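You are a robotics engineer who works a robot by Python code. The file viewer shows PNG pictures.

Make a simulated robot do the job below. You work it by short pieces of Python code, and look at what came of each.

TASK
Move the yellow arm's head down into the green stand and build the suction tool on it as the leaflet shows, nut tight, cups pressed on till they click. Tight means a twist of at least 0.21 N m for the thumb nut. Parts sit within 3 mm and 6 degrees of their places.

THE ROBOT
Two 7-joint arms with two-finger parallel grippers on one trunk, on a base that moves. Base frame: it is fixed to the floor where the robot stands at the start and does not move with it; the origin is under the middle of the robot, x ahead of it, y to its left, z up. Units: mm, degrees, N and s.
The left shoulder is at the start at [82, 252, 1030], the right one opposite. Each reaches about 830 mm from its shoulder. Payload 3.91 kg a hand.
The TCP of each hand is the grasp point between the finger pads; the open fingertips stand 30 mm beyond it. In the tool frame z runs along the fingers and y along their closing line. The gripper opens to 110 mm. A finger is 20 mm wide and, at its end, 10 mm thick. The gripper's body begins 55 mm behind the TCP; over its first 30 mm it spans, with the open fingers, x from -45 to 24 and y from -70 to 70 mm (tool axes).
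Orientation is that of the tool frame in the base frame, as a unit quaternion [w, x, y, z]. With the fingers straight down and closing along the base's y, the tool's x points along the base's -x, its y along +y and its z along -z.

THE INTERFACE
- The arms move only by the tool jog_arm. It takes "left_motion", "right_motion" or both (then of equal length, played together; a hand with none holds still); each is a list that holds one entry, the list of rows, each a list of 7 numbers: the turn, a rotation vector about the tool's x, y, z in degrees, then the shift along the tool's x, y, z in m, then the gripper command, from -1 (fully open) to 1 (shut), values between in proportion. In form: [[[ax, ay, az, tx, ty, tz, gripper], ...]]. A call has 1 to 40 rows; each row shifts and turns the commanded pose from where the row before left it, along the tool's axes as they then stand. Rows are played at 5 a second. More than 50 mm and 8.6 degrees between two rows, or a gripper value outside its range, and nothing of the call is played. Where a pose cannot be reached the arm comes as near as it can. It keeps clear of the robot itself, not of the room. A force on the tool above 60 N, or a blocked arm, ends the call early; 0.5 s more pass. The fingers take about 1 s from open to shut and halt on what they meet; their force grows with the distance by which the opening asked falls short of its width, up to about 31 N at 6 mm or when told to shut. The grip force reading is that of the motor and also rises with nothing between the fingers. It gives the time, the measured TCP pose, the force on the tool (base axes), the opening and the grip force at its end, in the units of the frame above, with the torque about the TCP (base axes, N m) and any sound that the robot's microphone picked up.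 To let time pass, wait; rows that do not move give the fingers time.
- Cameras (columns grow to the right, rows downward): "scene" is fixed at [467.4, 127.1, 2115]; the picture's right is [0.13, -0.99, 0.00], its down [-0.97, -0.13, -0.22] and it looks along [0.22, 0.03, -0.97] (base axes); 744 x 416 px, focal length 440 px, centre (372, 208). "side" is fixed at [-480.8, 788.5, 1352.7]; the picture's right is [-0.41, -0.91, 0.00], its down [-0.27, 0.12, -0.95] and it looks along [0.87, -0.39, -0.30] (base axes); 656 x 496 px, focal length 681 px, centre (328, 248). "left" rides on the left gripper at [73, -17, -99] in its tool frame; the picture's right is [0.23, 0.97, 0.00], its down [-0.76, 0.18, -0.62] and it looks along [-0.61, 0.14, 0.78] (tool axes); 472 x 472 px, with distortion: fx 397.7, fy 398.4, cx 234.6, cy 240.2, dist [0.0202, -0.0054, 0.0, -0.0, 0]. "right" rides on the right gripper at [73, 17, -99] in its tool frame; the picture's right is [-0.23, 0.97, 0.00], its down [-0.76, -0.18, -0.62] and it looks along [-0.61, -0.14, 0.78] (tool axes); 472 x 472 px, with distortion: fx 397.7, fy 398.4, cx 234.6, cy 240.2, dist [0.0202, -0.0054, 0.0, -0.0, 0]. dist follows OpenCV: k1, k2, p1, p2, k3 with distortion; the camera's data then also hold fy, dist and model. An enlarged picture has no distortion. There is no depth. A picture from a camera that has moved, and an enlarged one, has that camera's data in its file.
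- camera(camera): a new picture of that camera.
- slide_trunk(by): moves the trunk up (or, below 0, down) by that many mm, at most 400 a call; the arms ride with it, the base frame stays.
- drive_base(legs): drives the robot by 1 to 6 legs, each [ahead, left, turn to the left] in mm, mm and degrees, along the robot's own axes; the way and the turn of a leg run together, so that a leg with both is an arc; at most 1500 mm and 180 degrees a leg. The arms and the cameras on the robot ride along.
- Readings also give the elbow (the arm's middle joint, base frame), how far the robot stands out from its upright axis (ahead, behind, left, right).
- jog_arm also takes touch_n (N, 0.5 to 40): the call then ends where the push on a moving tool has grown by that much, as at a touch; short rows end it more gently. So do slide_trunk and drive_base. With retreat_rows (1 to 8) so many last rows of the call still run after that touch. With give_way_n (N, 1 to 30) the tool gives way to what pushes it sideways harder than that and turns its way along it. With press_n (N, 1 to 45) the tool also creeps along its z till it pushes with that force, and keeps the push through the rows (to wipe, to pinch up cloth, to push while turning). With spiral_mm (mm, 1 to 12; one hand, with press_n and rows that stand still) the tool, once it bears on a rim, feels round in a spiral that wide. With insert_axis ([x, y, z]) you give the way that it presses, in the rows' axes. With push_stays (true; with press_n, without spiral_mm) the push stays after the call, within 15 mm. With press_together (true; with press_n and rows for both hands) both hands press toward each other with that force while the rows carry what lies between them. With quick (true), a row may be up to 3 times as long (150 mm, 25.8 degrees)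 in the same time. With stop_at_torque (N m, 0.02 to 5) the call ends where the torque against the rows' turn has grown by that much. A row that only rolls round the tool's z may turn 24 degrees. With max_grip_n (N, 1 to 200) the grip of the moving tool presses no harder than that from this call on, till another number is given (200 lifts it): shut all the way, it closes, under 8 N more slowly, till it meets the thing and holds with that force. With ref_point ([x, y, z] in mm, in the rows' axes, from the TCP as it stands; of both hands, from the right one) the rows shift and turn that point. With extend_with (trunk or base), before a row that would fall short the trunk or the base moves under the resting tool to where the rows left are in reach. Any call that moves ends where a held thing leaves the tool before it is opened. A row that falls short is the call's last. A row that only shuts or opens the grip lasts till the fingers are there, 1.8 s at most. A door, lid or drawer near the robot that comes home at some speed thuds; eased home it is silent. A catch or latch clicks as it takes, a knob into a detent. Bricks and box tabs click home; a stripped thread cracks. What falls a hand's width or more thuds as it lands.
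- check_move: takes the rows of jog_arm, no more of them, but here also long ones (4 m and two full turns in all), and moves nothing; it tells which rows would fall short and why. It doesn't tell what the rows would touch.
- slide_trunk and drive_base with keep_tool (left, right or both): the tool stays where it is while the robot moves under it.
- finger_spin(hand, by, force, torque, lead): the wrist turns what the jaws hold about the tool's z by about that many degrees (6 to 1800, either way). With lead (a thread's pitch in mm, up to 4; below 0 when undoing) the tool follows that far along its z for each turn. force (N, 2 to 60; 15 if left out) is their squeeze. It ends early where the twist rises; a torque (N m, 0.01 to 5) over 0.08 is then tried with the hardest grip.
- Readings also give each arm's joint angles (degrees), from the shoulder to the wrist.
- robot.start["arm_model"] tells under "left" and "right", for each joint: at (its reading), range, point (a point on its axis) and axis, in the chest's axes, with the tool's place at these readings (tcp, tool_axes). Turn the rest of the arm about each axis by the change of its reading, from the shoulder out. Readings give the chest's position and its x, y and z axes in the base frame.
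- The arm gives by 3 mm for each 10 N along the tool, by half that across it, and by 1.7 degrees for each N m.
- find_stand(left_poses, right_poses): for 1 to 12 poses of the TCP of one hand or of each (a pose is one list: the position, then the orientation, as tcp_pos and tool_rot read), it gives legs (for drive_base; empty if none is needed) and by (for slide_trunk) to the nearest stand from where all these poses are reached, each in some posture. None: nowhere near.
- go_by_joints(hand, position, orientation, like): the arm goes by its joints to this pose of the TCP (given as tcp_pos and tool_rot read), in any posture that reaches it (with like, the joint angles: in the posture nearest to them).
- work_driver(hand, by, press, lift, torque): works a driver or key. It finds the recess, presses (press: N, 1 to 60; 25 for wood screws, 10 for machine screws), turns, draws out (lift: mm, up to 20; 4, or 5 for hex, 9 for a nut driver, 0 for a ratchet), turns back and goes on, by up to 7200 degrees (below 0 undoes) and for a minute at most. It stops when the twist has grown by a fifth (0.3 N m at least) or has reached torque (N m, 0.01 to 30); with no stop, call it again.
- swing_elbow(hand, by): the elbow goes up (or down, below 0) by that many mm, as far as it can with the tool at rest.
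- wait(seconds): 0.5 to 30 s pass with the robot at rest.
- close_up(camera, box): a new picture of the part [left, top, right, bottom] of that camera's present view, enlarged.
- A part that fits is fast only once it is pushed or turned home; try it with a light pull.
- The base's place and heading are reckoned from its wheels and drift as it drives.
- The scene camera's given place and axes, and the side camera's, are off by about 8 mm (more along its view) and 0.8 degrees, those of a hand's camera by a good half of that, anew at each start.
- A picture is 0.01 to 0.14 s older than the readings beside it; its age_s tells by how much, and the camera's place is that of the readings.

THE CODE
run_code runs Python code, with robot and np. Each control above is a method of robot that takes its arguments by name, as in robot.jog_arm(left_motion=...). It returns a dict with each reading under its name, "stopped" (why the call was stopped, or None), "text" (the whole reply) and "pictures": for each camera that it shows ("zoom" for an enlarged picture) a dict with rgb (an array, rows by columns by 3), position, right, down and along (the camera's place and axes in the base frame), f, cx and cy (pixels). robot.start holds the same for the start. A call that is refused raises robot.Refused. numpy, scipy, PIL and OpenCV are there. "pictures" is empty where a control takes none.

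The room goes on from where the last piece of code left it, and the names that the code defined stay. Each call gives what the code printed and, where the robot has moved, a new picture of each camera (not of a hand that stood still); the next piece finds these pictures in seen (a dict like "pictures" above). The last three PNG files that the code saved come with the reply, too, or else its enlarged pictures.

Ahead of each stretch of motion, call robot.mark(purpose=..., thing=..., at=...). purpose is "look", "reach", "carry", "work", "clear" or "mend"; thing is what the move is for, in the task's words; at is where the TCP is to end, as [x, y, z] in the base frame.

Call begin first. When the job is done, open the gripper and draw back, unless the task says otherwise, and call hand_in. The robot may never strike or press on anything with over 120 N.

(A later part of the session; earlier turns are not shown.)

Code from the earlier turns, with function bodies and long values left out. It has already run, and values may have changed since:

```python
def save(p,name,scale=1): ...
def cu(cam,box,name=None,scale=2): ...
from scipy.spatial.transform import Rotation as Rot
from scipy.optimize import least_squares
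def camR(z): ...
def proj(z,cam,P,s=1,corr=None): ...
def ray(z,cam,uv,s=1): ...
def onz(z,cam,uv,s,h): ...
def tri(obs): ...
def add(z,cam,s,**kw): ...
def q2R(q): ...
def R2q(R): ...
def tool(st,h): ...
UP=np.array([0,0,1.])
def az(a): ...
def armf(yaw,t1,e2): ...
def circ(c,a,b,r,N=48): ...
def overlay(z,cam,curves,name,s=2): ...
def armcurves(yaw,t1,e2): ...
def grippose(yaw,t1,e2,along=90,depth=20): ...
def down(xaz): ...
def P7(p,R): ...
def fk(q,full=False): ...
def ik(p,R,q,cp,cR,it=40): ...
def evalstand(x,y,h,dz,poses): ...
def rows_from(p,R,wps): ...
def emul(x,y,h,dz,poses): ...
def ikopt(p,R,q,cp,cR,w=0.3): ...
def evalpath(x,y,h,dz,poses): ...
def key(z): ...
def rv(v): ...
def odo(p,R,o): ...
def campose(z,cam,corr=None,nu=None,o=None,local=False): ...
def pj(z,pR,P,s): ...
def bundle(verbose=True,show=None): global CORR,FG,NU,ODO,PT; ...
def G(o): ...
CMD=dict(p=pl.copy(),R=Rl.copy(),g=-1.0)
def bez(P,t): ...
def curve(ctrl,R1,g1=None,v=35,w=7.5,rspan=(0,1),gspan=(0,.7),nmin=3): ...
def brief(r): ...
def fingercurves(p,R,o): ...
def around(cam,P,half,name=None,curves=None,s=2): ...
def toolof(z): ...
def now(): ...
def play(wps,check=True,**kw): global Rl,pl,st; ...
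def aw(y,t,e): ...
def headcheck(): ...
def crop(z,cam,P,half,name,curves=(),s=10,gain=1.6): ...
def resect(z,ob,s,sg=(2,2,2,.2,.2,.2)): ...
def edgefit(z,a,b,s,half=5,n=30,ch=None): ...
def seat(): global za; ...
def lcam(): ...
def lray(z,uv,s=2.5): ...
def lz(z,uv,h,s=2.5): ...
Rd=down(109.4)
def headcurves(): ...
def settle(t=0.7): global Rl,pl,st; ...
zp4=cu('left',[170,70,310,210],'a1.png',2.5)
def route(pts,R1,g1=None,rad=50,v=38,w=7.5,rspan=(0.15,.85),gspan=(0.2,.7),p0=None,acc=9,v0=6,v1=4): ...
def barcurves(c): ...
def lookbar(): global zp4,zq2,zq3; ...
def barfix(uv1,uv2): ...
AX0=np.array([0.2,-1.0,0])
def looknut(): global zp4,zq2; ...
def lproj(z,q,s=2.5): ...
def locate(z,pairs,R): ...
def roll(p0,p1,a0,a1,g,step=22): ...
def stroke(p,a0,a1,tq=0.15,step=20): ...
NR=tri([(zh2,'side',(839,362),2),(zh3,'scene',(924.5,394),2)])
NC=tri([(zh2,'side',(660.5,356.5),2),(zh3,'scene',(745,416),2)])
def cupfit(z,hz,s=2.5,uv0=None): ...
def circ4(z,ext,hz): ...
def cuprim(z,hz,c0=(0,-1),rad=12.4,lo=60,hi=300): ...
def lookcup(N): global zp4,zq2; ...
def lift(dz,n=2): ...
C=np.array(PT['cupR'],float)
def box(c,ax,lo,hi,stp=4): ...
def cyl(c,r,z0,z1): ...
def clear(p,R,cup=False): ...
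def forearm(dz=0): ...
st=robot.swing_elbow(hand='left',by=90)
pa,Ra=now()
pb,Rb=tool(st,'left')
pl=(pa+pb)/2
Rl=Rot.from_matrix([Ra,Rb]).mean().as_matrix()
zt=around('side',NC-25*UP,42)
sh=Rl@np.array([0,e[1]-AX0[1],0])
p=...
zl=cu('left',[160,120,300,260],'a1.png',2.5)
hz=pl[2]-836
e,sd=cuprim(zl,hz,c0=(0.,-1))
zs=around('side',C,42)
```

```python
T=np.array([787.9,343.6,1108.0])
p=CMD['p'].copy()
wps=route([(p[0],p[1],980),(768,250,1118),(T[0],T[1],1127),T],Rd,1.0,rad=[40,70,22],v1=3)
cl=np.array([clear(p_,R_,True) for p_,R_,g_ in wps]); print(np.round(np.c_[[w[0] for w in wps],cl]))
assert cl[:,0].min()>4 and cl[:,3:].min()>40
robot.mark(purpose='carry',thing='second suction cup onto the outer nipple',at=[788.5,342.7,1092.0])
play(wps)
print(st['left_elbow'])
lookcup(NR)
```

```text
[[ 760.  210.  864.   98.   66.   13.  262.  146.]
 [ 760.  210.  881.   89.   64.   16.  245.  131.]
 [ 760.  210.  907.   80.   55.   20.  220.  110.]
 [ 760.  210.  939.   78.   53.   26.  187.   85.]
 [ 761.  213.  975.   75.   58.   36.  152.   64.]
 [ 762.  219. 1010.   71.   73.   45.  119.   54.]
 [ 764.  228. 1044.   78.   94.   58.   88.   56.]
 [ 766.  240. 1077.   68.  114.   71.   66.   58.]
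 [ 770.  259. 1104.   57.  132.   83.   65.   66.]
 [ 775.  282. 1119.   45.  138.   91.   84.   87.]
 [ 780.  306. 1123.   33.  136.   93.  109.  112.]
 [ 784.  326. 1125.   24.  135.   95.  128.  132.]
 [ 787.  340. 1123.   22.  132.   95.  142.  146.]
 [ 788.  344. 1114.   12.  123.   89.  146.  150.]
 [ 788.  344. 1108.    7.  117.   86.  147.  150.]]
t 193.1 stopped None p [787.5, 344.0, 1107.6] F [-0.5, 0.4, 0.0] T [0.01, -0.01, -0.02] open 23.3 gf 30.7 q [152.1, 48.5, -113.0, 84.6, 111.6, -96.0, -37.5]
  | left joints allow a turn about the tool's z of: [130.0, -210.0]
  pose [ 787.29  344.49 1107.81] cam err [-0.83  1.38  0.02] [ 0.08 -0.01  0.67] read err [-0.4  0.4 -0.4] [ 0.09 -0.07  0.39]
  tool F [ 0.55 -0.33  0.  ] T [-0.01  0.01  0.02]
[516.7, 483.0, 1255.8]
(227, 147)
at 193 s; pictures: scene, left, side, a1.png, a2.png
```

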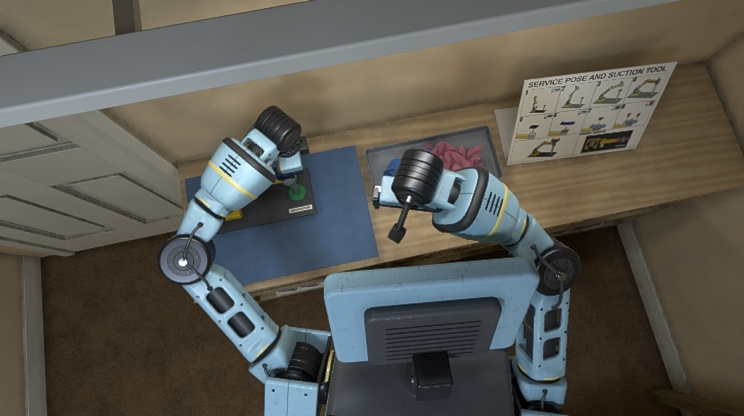

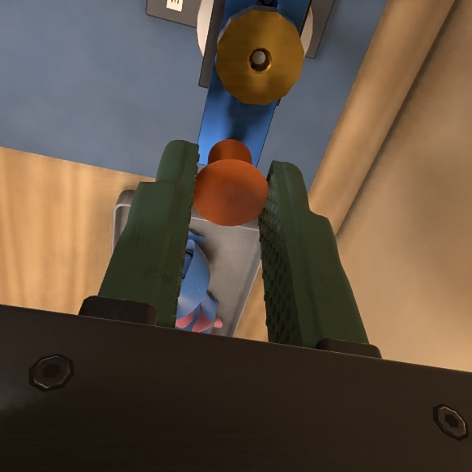

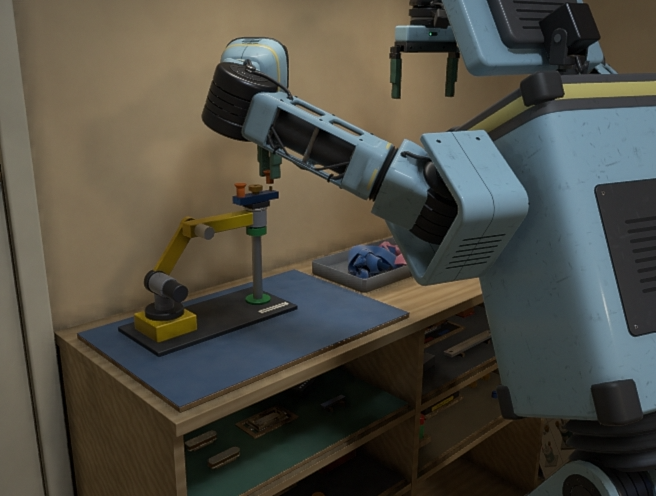

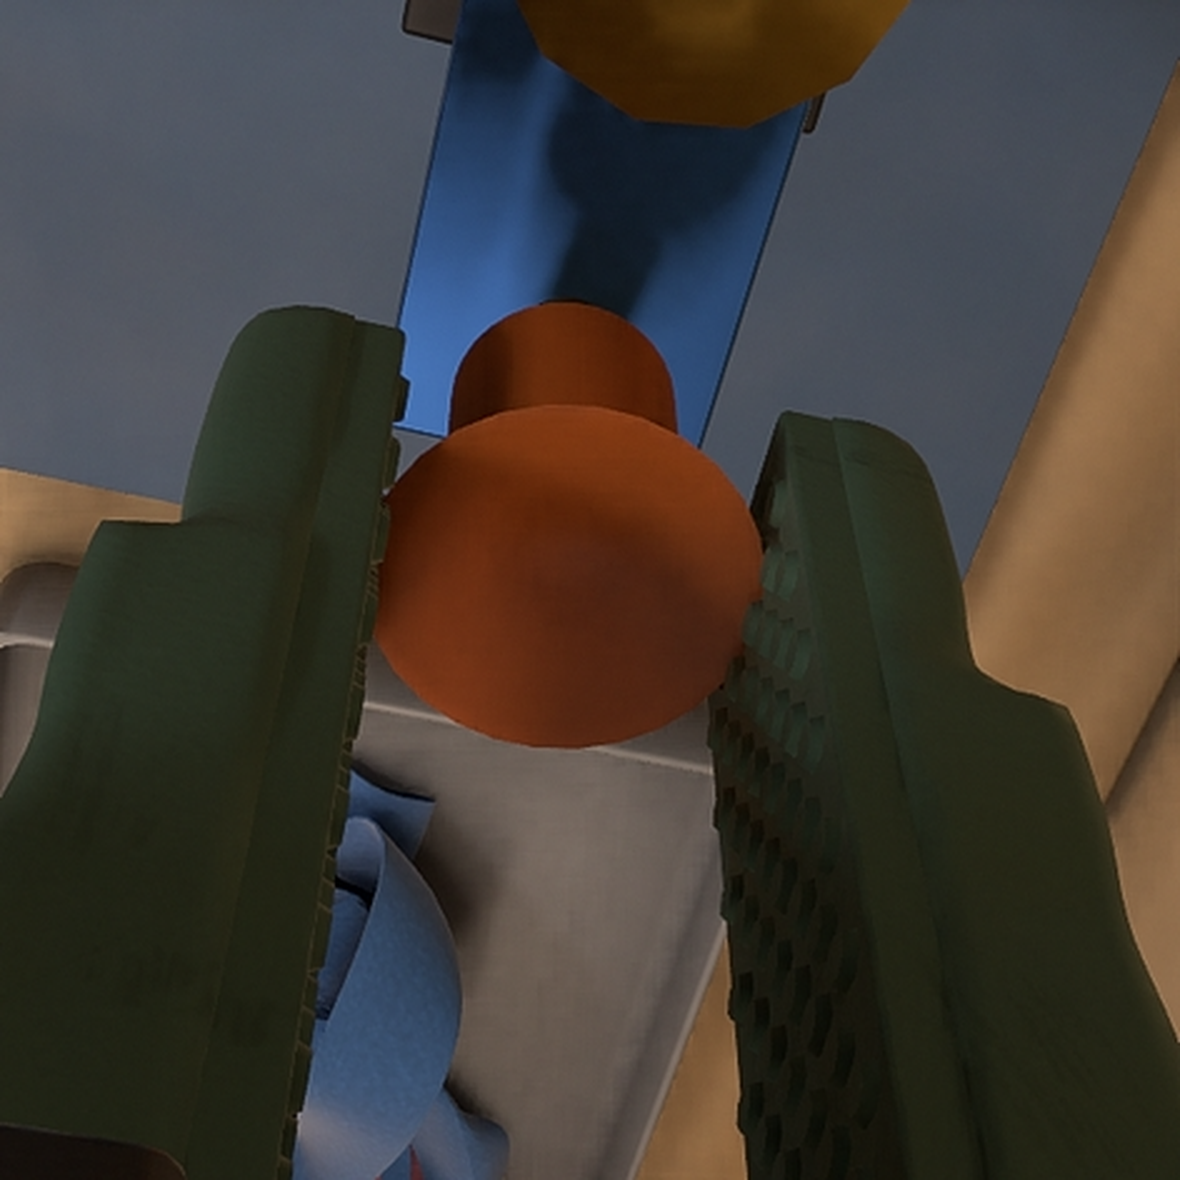

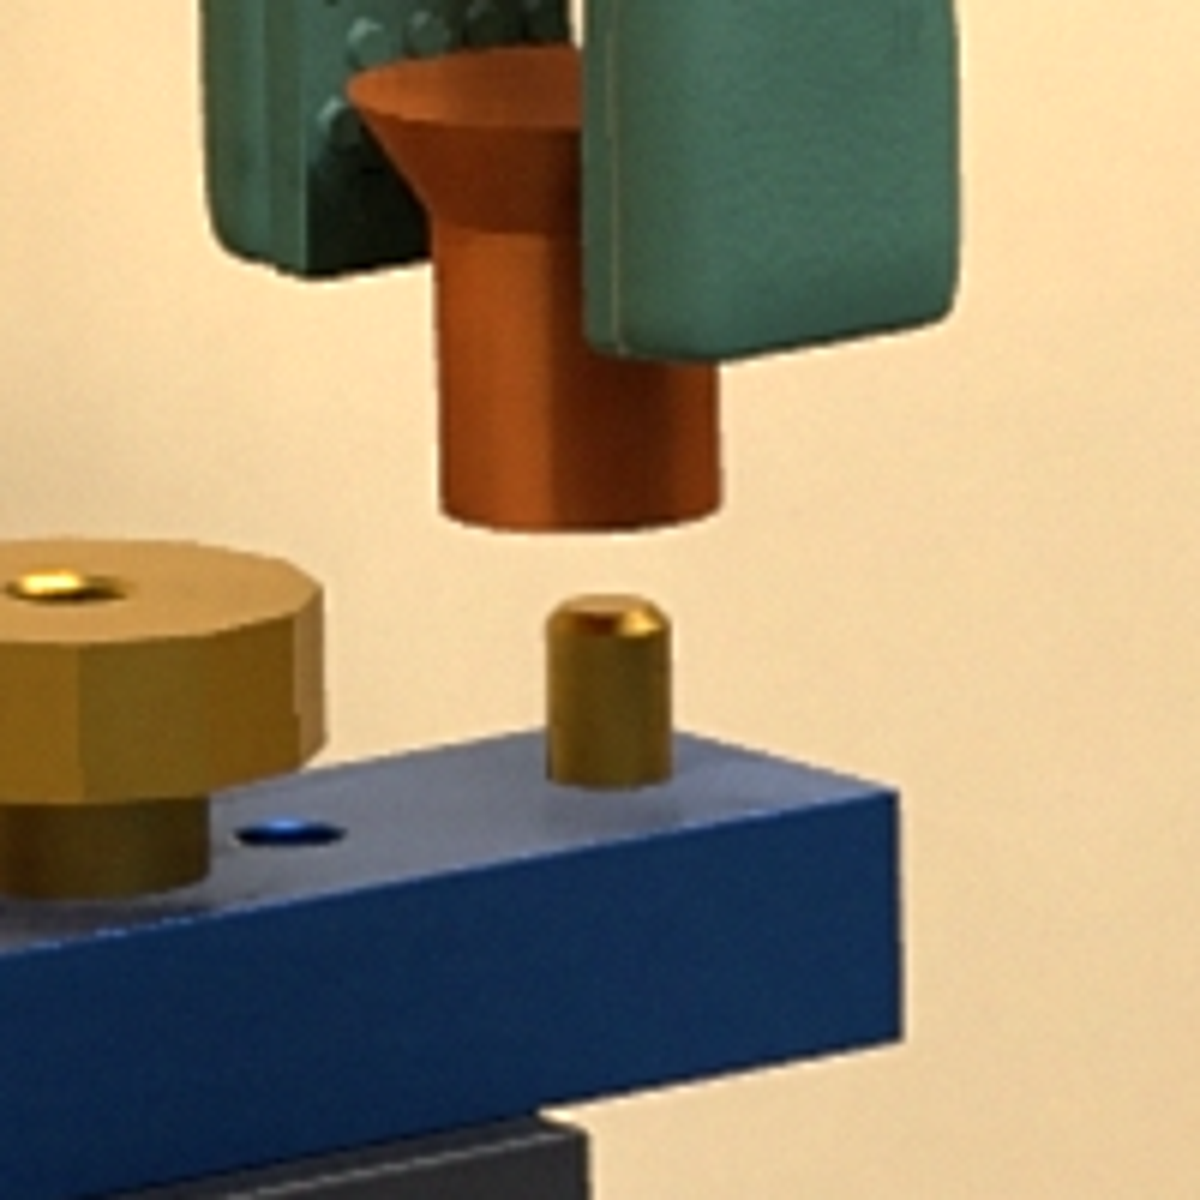

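```python
h=58.0
A=[lz(zp4,uv,h) for uv in[(451,43),(398,325),(808,108),(703,445),(396,425),(447,435)]]; print(np.round(A,2))
yl=np.polyval(np.polyfit([A[0][0],A[1][0]],[A[0][1],A[1][1]],1),0); yr=np.polyval(np.polyfit([A[2][0],A[3][0]],[A[2][1],A[3][1]],1),0); print(yl,yr,(yl+yr)/2)
S=np.array([lz(zp4,uv,42.4) for uv in[(455,390),(480,338),(520,309),(565,301),(620,316),(655,348),(673,395)]])
r=least_squares(lambda c:np.linalg.norm(S[:,:2]-c,axis=1)-7.9,[0,0]); print(r.x,r.fun)
dy=(yl+yr)/2-r.x[1]
sh=np.r_[np.linalg.solve(np.array([Rl[:2,1],[-0.30,-0.95]]),[dy,1.45]),0]; print(dy,sh)
```

```text
[[ 19.11 -13.58  58.  ]
 [ -2.91 -13.68  58.  ]
 [ 20.32  12.47  58.  ]
 [ -7.68  12.04  58.  ]
 [-11.43 -12.4   58.  ]
 [-11.39  -8.26  58.  ]]
-13.664729503160467 12.159212783487156 -0.7527583598366556
[ 0.98 -1.23] [-0.1  -0.09  0.06  0.07  0.02 -0.08 -0.09]
0.48158070437780753 [ 1.2  -1.91  0.  ]
at 193 s; pictures: none, as the robot has not moved
```

```python
p=CMD['p'].copy(); s2=np.array([0.9,-1.8,0])
play([(p+s2*.55+[0,0,-1.2],Rd,1.0),(p+s2+[0,0,-2.6],Rd,1.0),(p+s2+[0,0,-3.6],Rd,1.0)],touch_n=4)
lookcup(NR)
```

```text
t 193.8 stopped None p [788.1, 341.1, 1104.8] F [0.9, -0.6, 0.1] T [0.0, 0.03, 0.03] open 23.3 gf 30.6 q [151.6, 48.2, -112.9, 84.5, 111.5, -95.7, -37.3]
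  | left joints allow a turn about the tool's z of: [130.0, -210.0]
  pose [ 788.6   340.81 1104.74] cam err [ 0.3  -1.28  0.27] [0.13 0.11 0.61] read err [-0.7 -0.7  0.4] [ 0.09 -0.07  0.39]
  tool F [-0.87  0.64 -0.1 ] T [ 0.03  0.01 -0.03]
(227, 147)
at 194 s; pictures: scene, side, a1.png, a2.png
```

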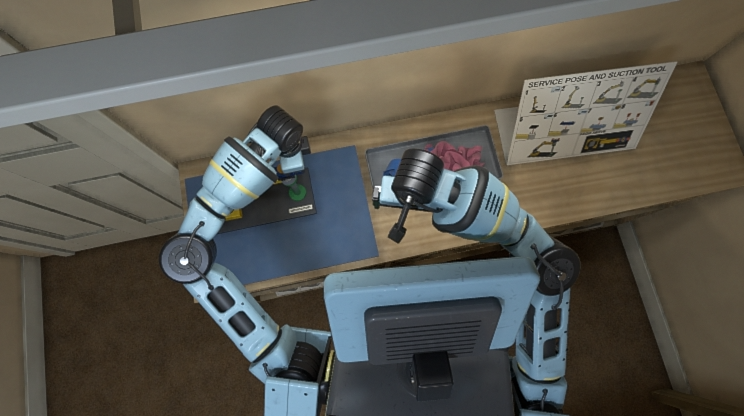

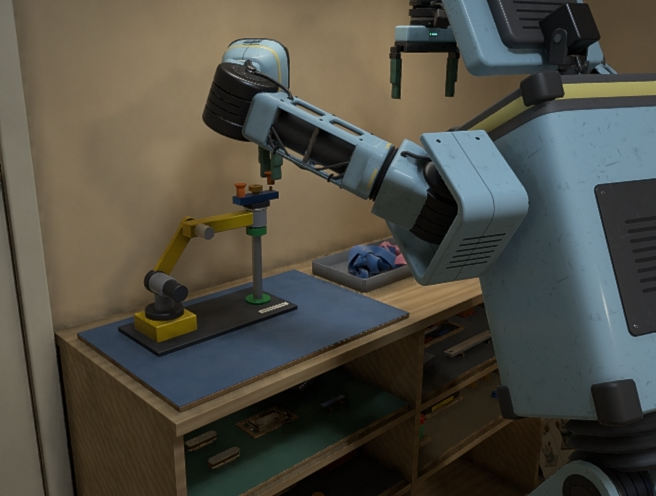

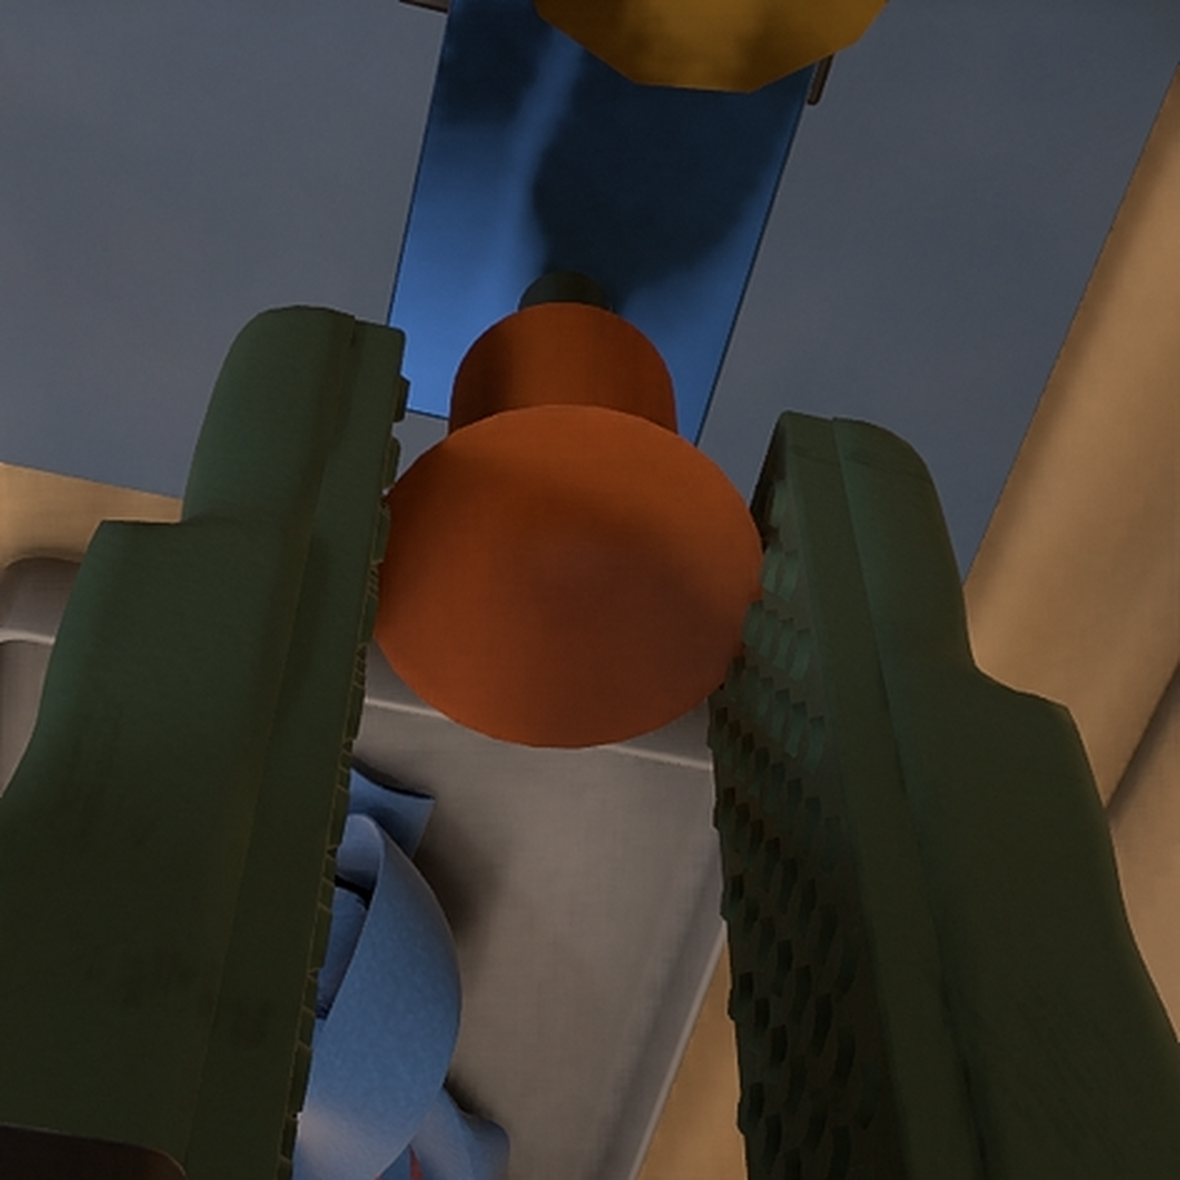

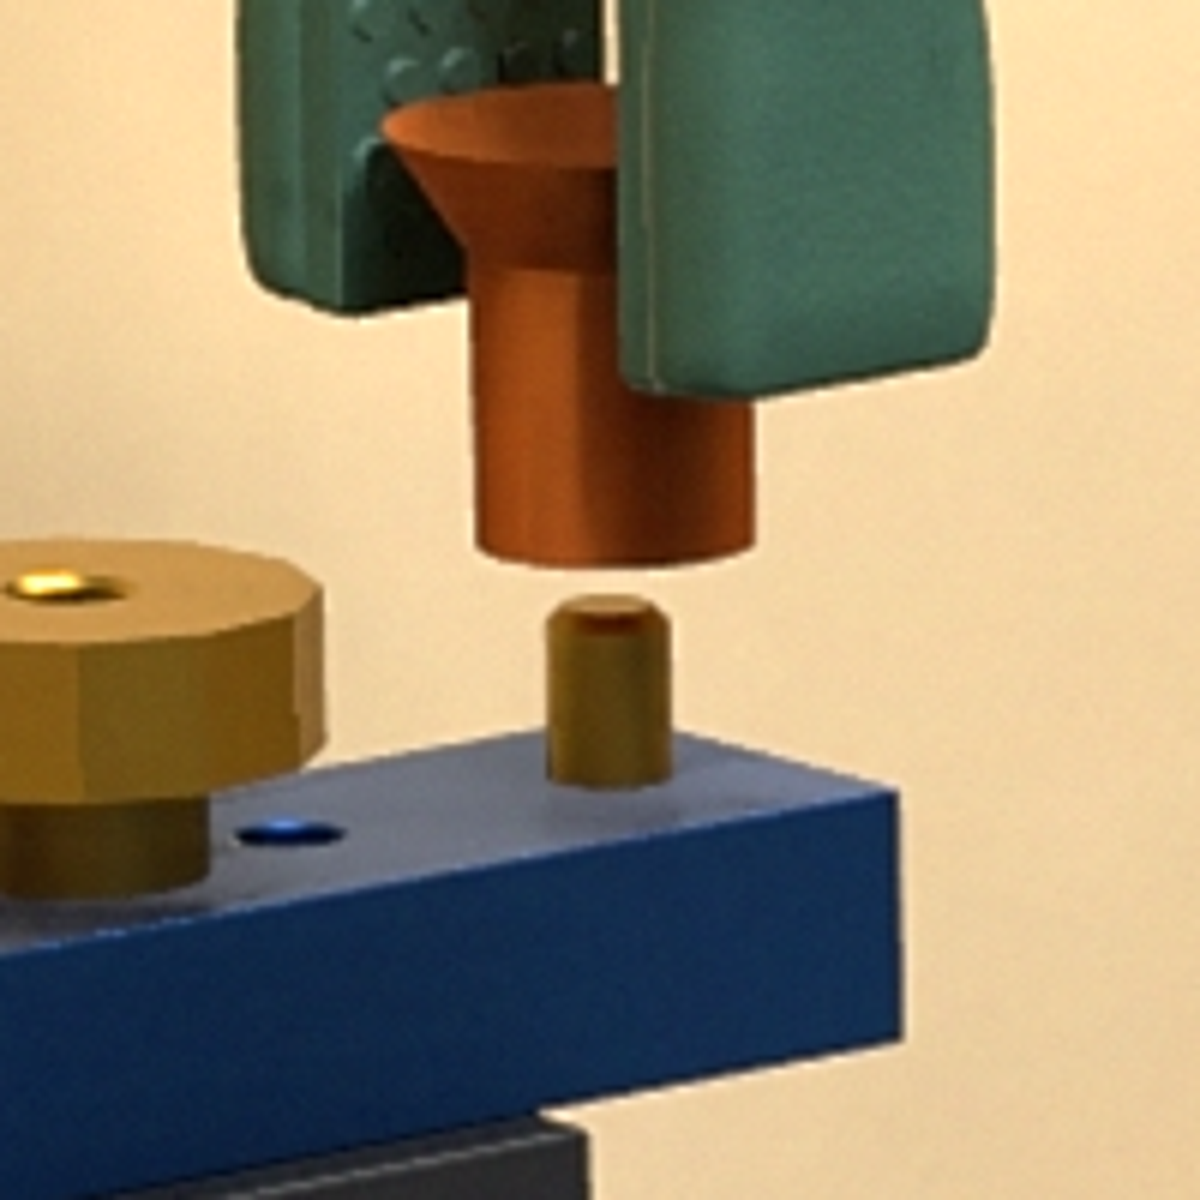

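```python
h=55.8
S=np.array([lz(zp4,uv,h) for uv in[(519,305),(530,283),(565,270),(597,282),(612,305)]]); rn=least_squares(lambda c:np.linalg.norm(S[:,:2]-c,axis=1)-3.5,[0,0]); print(rn.x,rn.fun)
A=[lz(zp4,uv,h) for uv in[(447,12),(388,322),(808,85),(697,443)]]
yl=np.polyval(np.polyfit([A[0][0],A[1][0]],[A[0][1],A[1][1]],1),1); yr=np.polyval(np.polyfit([A[2][0],A[3][0]],[A[2][1],A[3][1]],1),1); print((yl+yr)/2)
dy=((yl+yr)/2+rn.x[1])/2+1.2
s2=np.r_[np.linalg.solve(np.array([Rl[:2,1],[-0.33,-0.94]]),[dy,-0.5]),0]*.8; print(dy,s2)
assert np.linalg.norm(s2)<1.2
p=CMD['p'].copy()
play([(p+s2*min(1,k/2)+[0,0,-1.1*k],Rd,1.0) for k in range(1,7)],touch_n=4)
if not st['stopped'] and st['left_contact_force'][2]<2:
    p=CMD['p'].copy()
    robot.mark(purpose='work',thing='press the second suction cup on till it clicks',at=[float(p[0]),float(p[1]),1092.0])
    s_=play([(p+[0,0,-1.2*k],Rd,1.0) for k in range(1,11)],touch_n=16)
lookcup(NR)
```

```text
[ 1.92 -1.46] [ 0.05  0.07 -0.06 -0.03  0.12]
-1.5979304058887935
-0.32920188360603775 [-0.5  0.6  0. ]
t 195.5 stopped None p [788.7, 342.5, 1096.2] F [0.0, -0.3, -0.8] T [0.02, 0.01, -0.02] open 23.3 gf 30.4 q [150.9, 48.7, -113.0, 85.3, 111.0, -94.9, -37.1]
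  | left joints allow a turn about the tool's z of: [130.0, -220.0]
  pose [ 788.61  343.41 1097.08] cam err [0.22 1.91 0.16] [0.   0.05 0.62] read err [ 0.4  0.1 -1.6] [ 0.09 -0.07  0.39]
  tool F [-0.28 -0.1   0.8 ] T [0.   0.02 0.02]
t 197.7 stopped None p [789.2, 340.5, 1091.0] F [1.0, 1.4, 11.8] T [0.1, 0.0, 0.01] open 23.3 gf 30.4 q [150.3, 49.1, -112.9, 86.1, 110.2, -94.2, -36.7]
  | left joints allow a turn about the tool's z of: [130.0, -210.0]
  | heard: snap
  pose [ 788.85  341.72 1091.43] cam err [0.19 0.53 6.07] [ 0.31 -0.3   0.6 ] read err [ 0.9 -1.9  5.2] [ 0.12 -0.23  0.39]
  tool F [  1.     1.48 -11.79] T [-0.03  0.09 -0.01]
(227, 147)
at 198 s; pictures: scene, left, side, a1.png, a2.png
```

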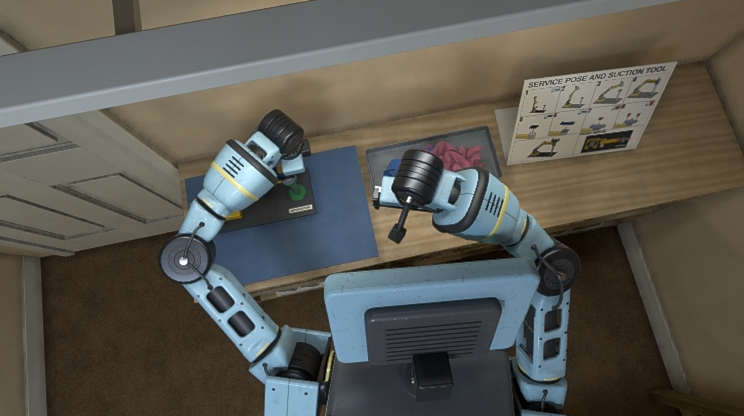

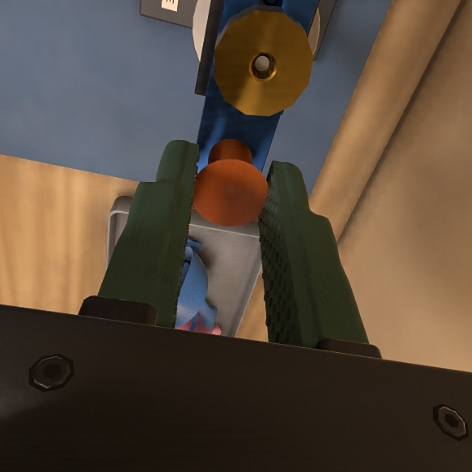

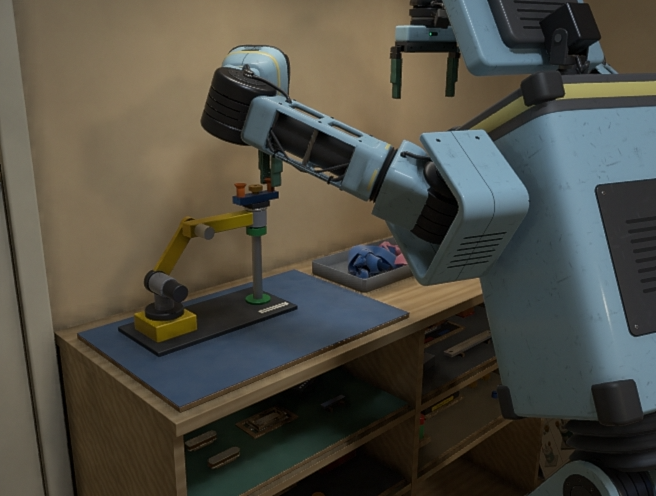

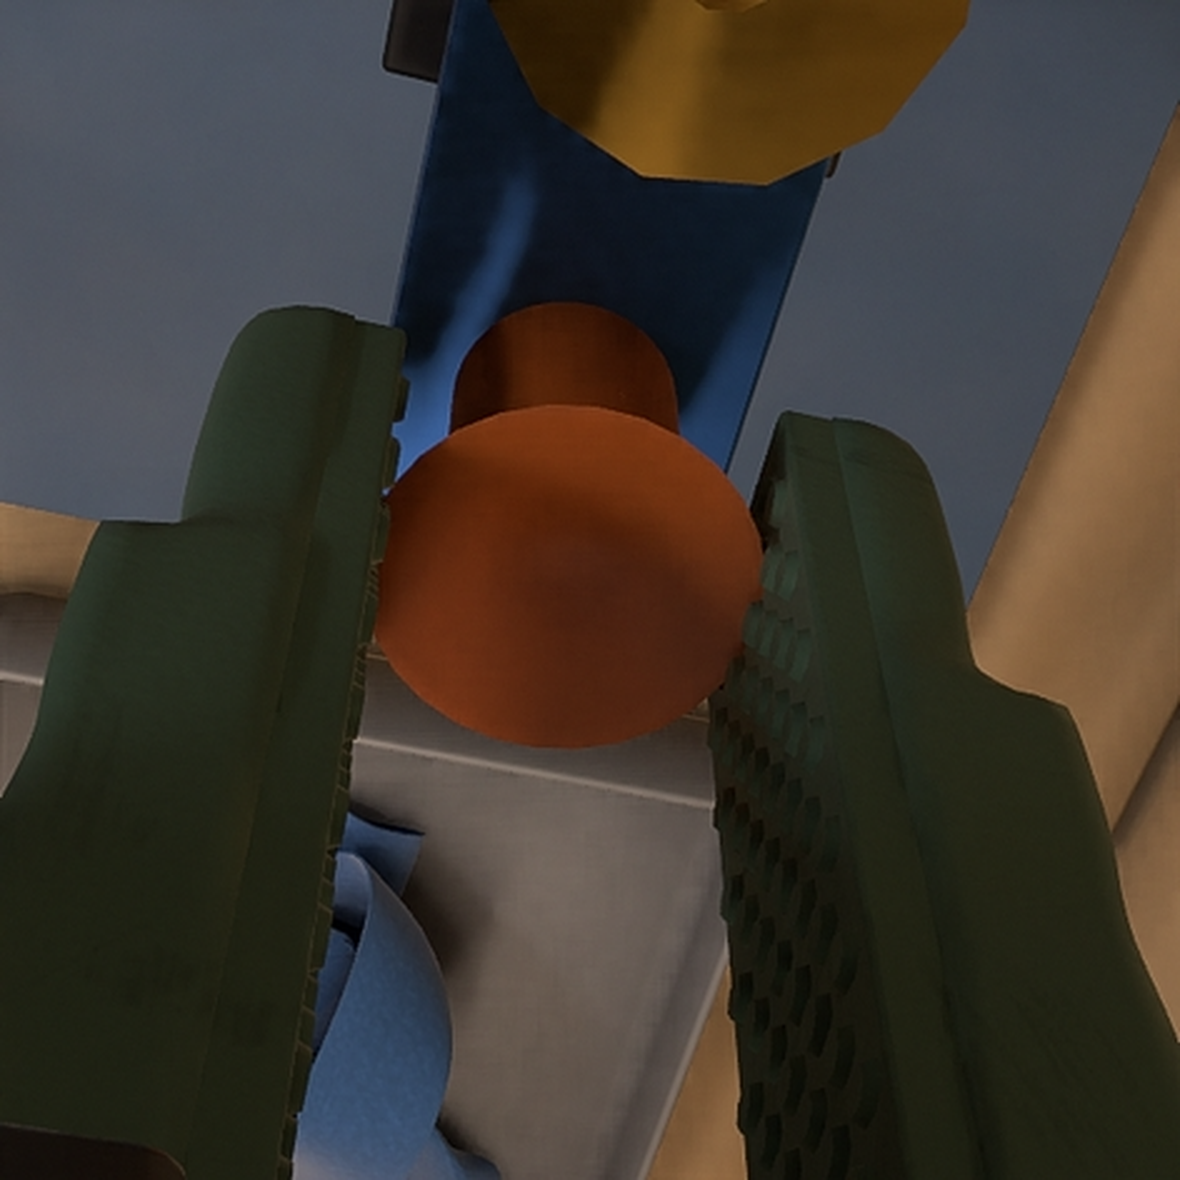

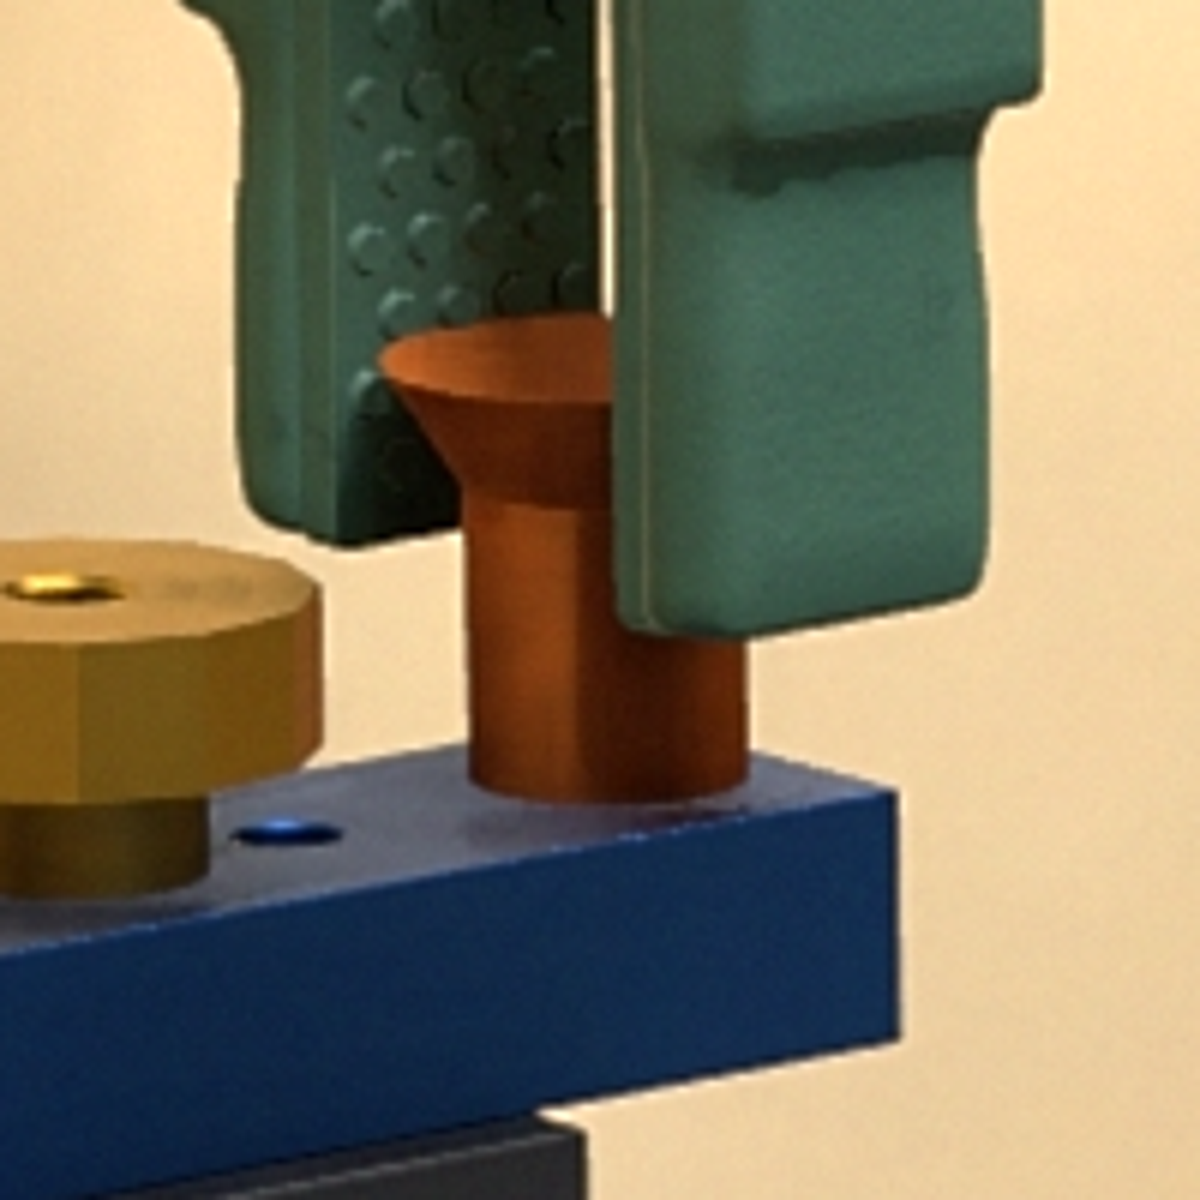

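```python
p=CMD['p'].copy()
robot.mark(purpose='work',thing='check the second suction cup with a light pull',at=[float(p[0]),float(p[1]),1092.0])
f=lift(5.9,4)
if f>-1.5: f=lift(min(2.0,(f+2.3)/3.0),1)
print(f,CMD['p']); lookcup(NR)
```

```text
t 198.8 stopped None p [789.2, 340.6, 1091.0] F [1.4, -0.2, 2.8] T [0.04, -0.15, 0.02] open 23.3 gf 30.6 q [150.4, 49.2, -112.7, 86.2, 110.2, -94.3, -36.6]
  | left joints allow a turn about the tool's z of: [130.0, -210.0]
  pose [ 788.88  341.77 1091.48] cam err [0.26 0.55 0.27] [ 0.27 -0.23  0.59] read err [ 0.9 -1.8 -0.7] [ 0.21 -0.29  0.55]
  tool F [-0.66  1.26 -2.79] T [-0.15 -0.01 -0.02]
t 199.2 stopped None p [789.2, 340.6, 1091.0] F [0.3, 0.8, -2.2] T [0.08, -0.23, -0.01] open 23.3 gf 30.5 q [150.3, 49.1, -112.7, 86.1, 110.2, -94.3, -36.6]
  | left joints allow a turn about the tool's z of: [130.0, -210.0]
  pose [ 788.86  341.76 1091.48] cam err [ 0.21  0.53 -1.44] [ 0.26 -0.21  0.58] read err [ 0.9 -1.8 -2.4] [ 0.21 -0.29  0.55]
  tool F [0.64 0.54 2.2 ] T [-0.24 -0.    0.01]
-2.2 [ 788.3  342.4 1093.4]
(227, 147)
at 199 s; pictures: scene, side, a1.png, a2.png
```

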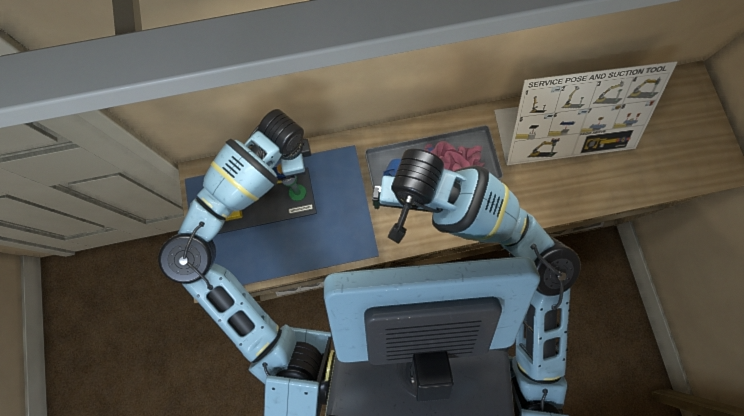

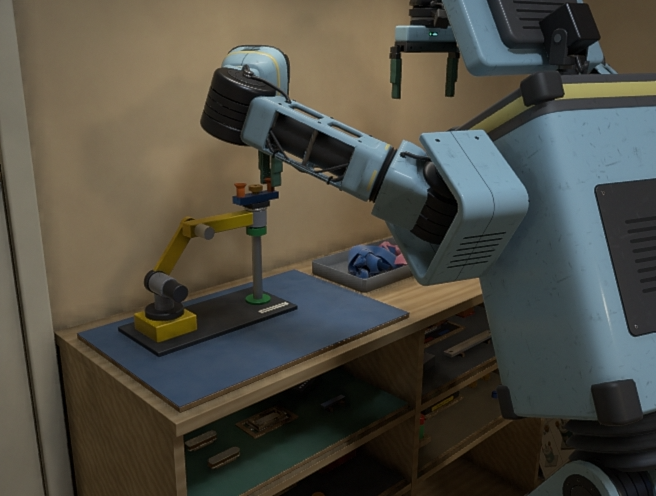

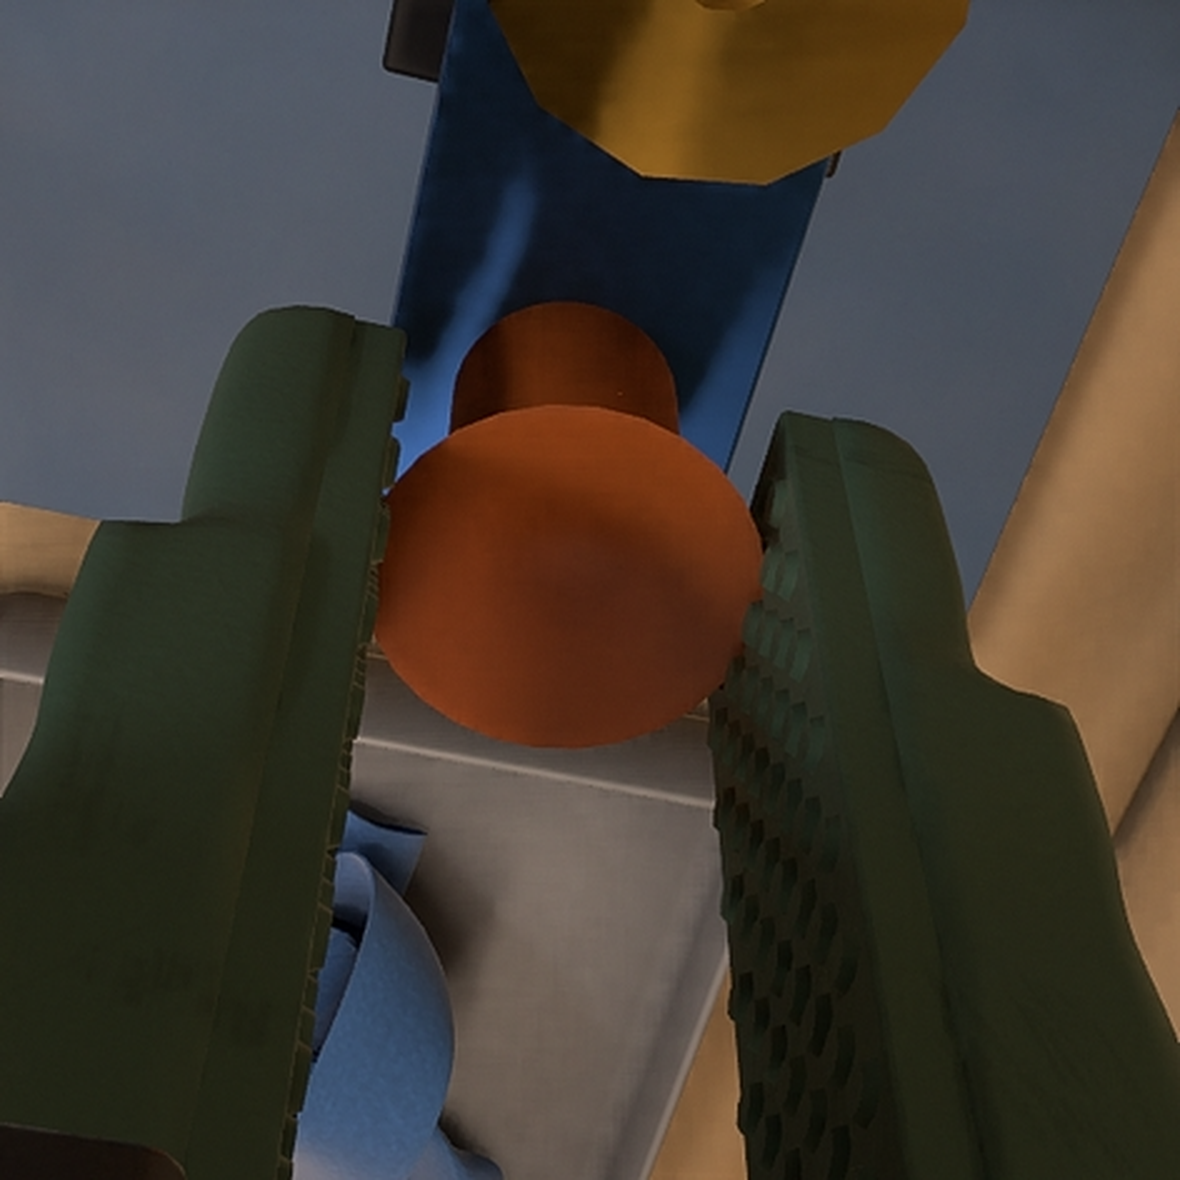

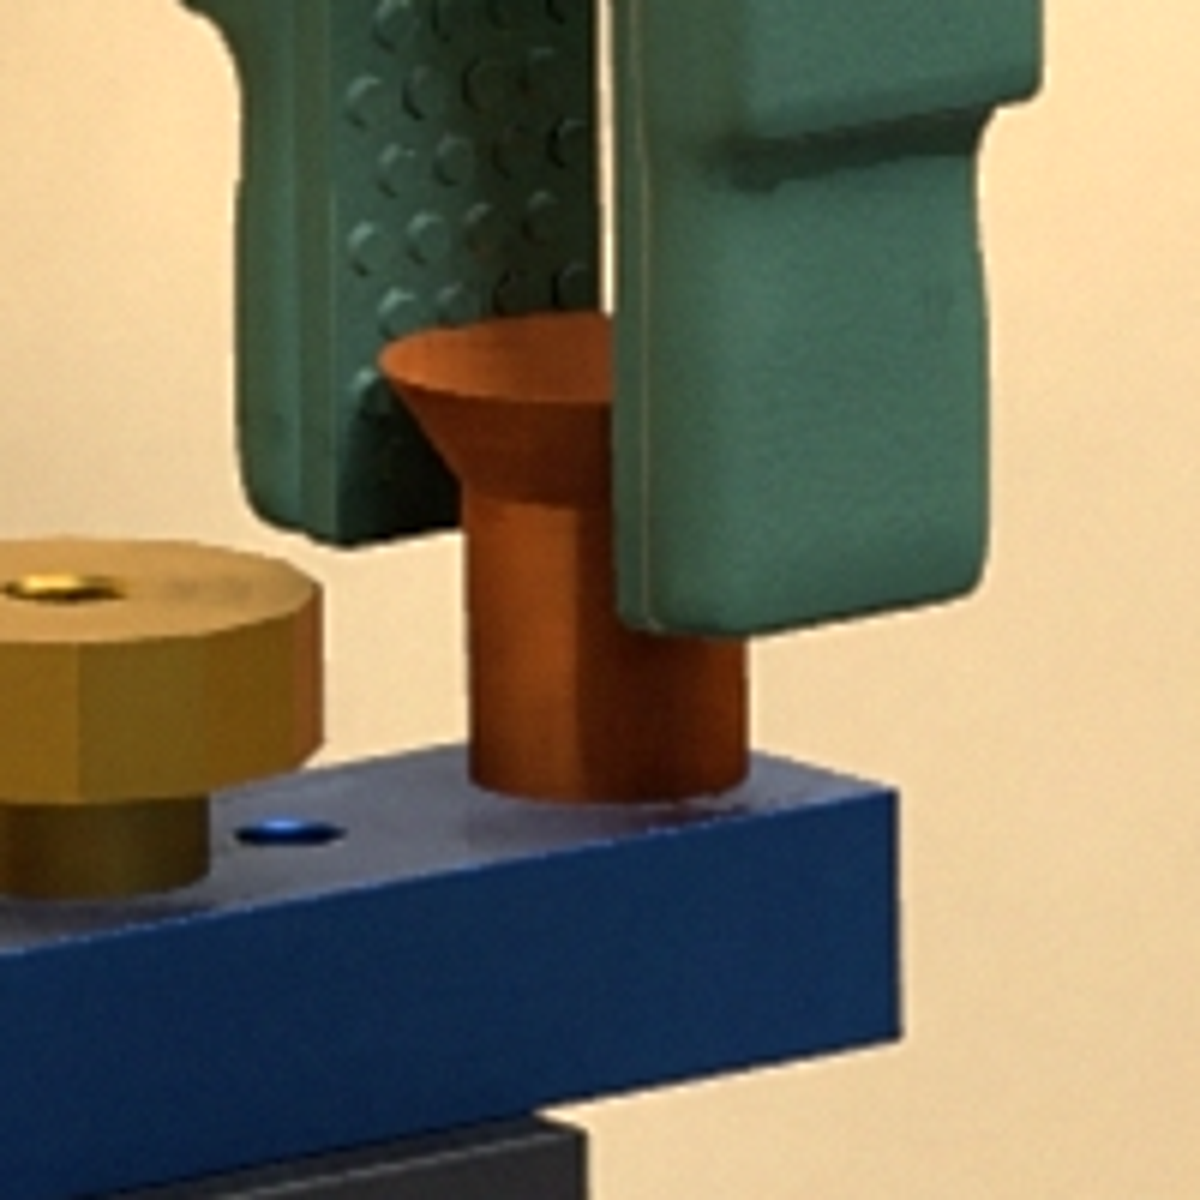

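```python
p=CMD['p'].copy(); g0=CMD['g']; CMD['g']=G(42); best=None
for E in [(715,325,1205),(735,330,1195),(760,335,1190),(780,340,1180)]:
    wps=route([(p[0],p[1],1140),E],Rd,-1.0,rad=[25],gspan=(0.05,.8))
    c=robot.check_move(left_motion=[rows_from(p,CMD['R'],wps)])['text']; cl=np.array([clear(a,b) for a,b,_ in wps]); print(E,c,cl.min(0))
    if 'every row' in c and cl[:,3:].min()>40: best=wps; break
CMD['g']=g0
assert best
robot.mark(purpose='clear',thing='let go of the second suction cup and draw back',at=[float(x) for x in E])
play([(p,Rd,G(42))],check=False); assert st['left_opening']>35
play(best)
zt2=around('side',NC-25*UP,42); crop(zt2,'side',NC-35*UP,220,'a1.png',s=3,gain=2)
zf=cu('scene',[495,55,700,170],'a2.png',2); zs=cu('side',[100,150,420,392],'a3.png',2)
```

```text
(715, 325, 1205) every row is in reach [ 14.11 112.3   81.7  114.16 119.86]
t 199.8 stopped None p [789.0, 341.3, 1093.0] F [0.7, 1.2, -0.5] T [0.01, -0.01, 0.02] open 41.8 gf 0.1 q [150.3, 48.9, -112.6, 85.5, 110.6, -94.9, -36.9]
  | left_mean force: [0.08, -0.2, -0.83]
  | left joints allow a turn about the tool's z of: [130.0, -210.0]
  pose [ 788.99  341.71 1093.2 ] cam err [ 0.67 -0.29 -0.01] [0.04 0.23 0.68] read err [ 0.7 -1.1 -0.4] [0.13 0.19 0.55]
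  tool F [0.89 1.07 0.5 ] T [-0.01  0.01 -0.02]
t 201.8 stopped None p [713.6, 325.2, 1205.5] F [-0.2, 0.3, 0.0] T [0.04, -0.02, 0.02] open 110.0 gf 0.1 q [164.0, 50.6, -108.7, 91.7, 119.3, -107.2, -29.4]
  | left joints allow a turn about the tool's z of: [140.0, -200.0]
  pose [ 713.65  324.42 1205.66] cam err [-1.29 -1.35  0.81] [ 0.09 -0.02  0.6 ] read err [-1.4  0.2  0.5] [0.   0.   0.55]
  tool F [ 0.35 -0.09  0.  ] T [-0.03  0.03 -0.02]
at 202 s; pictures: scene, left, side, a1.png, a2.png, a3.png
```

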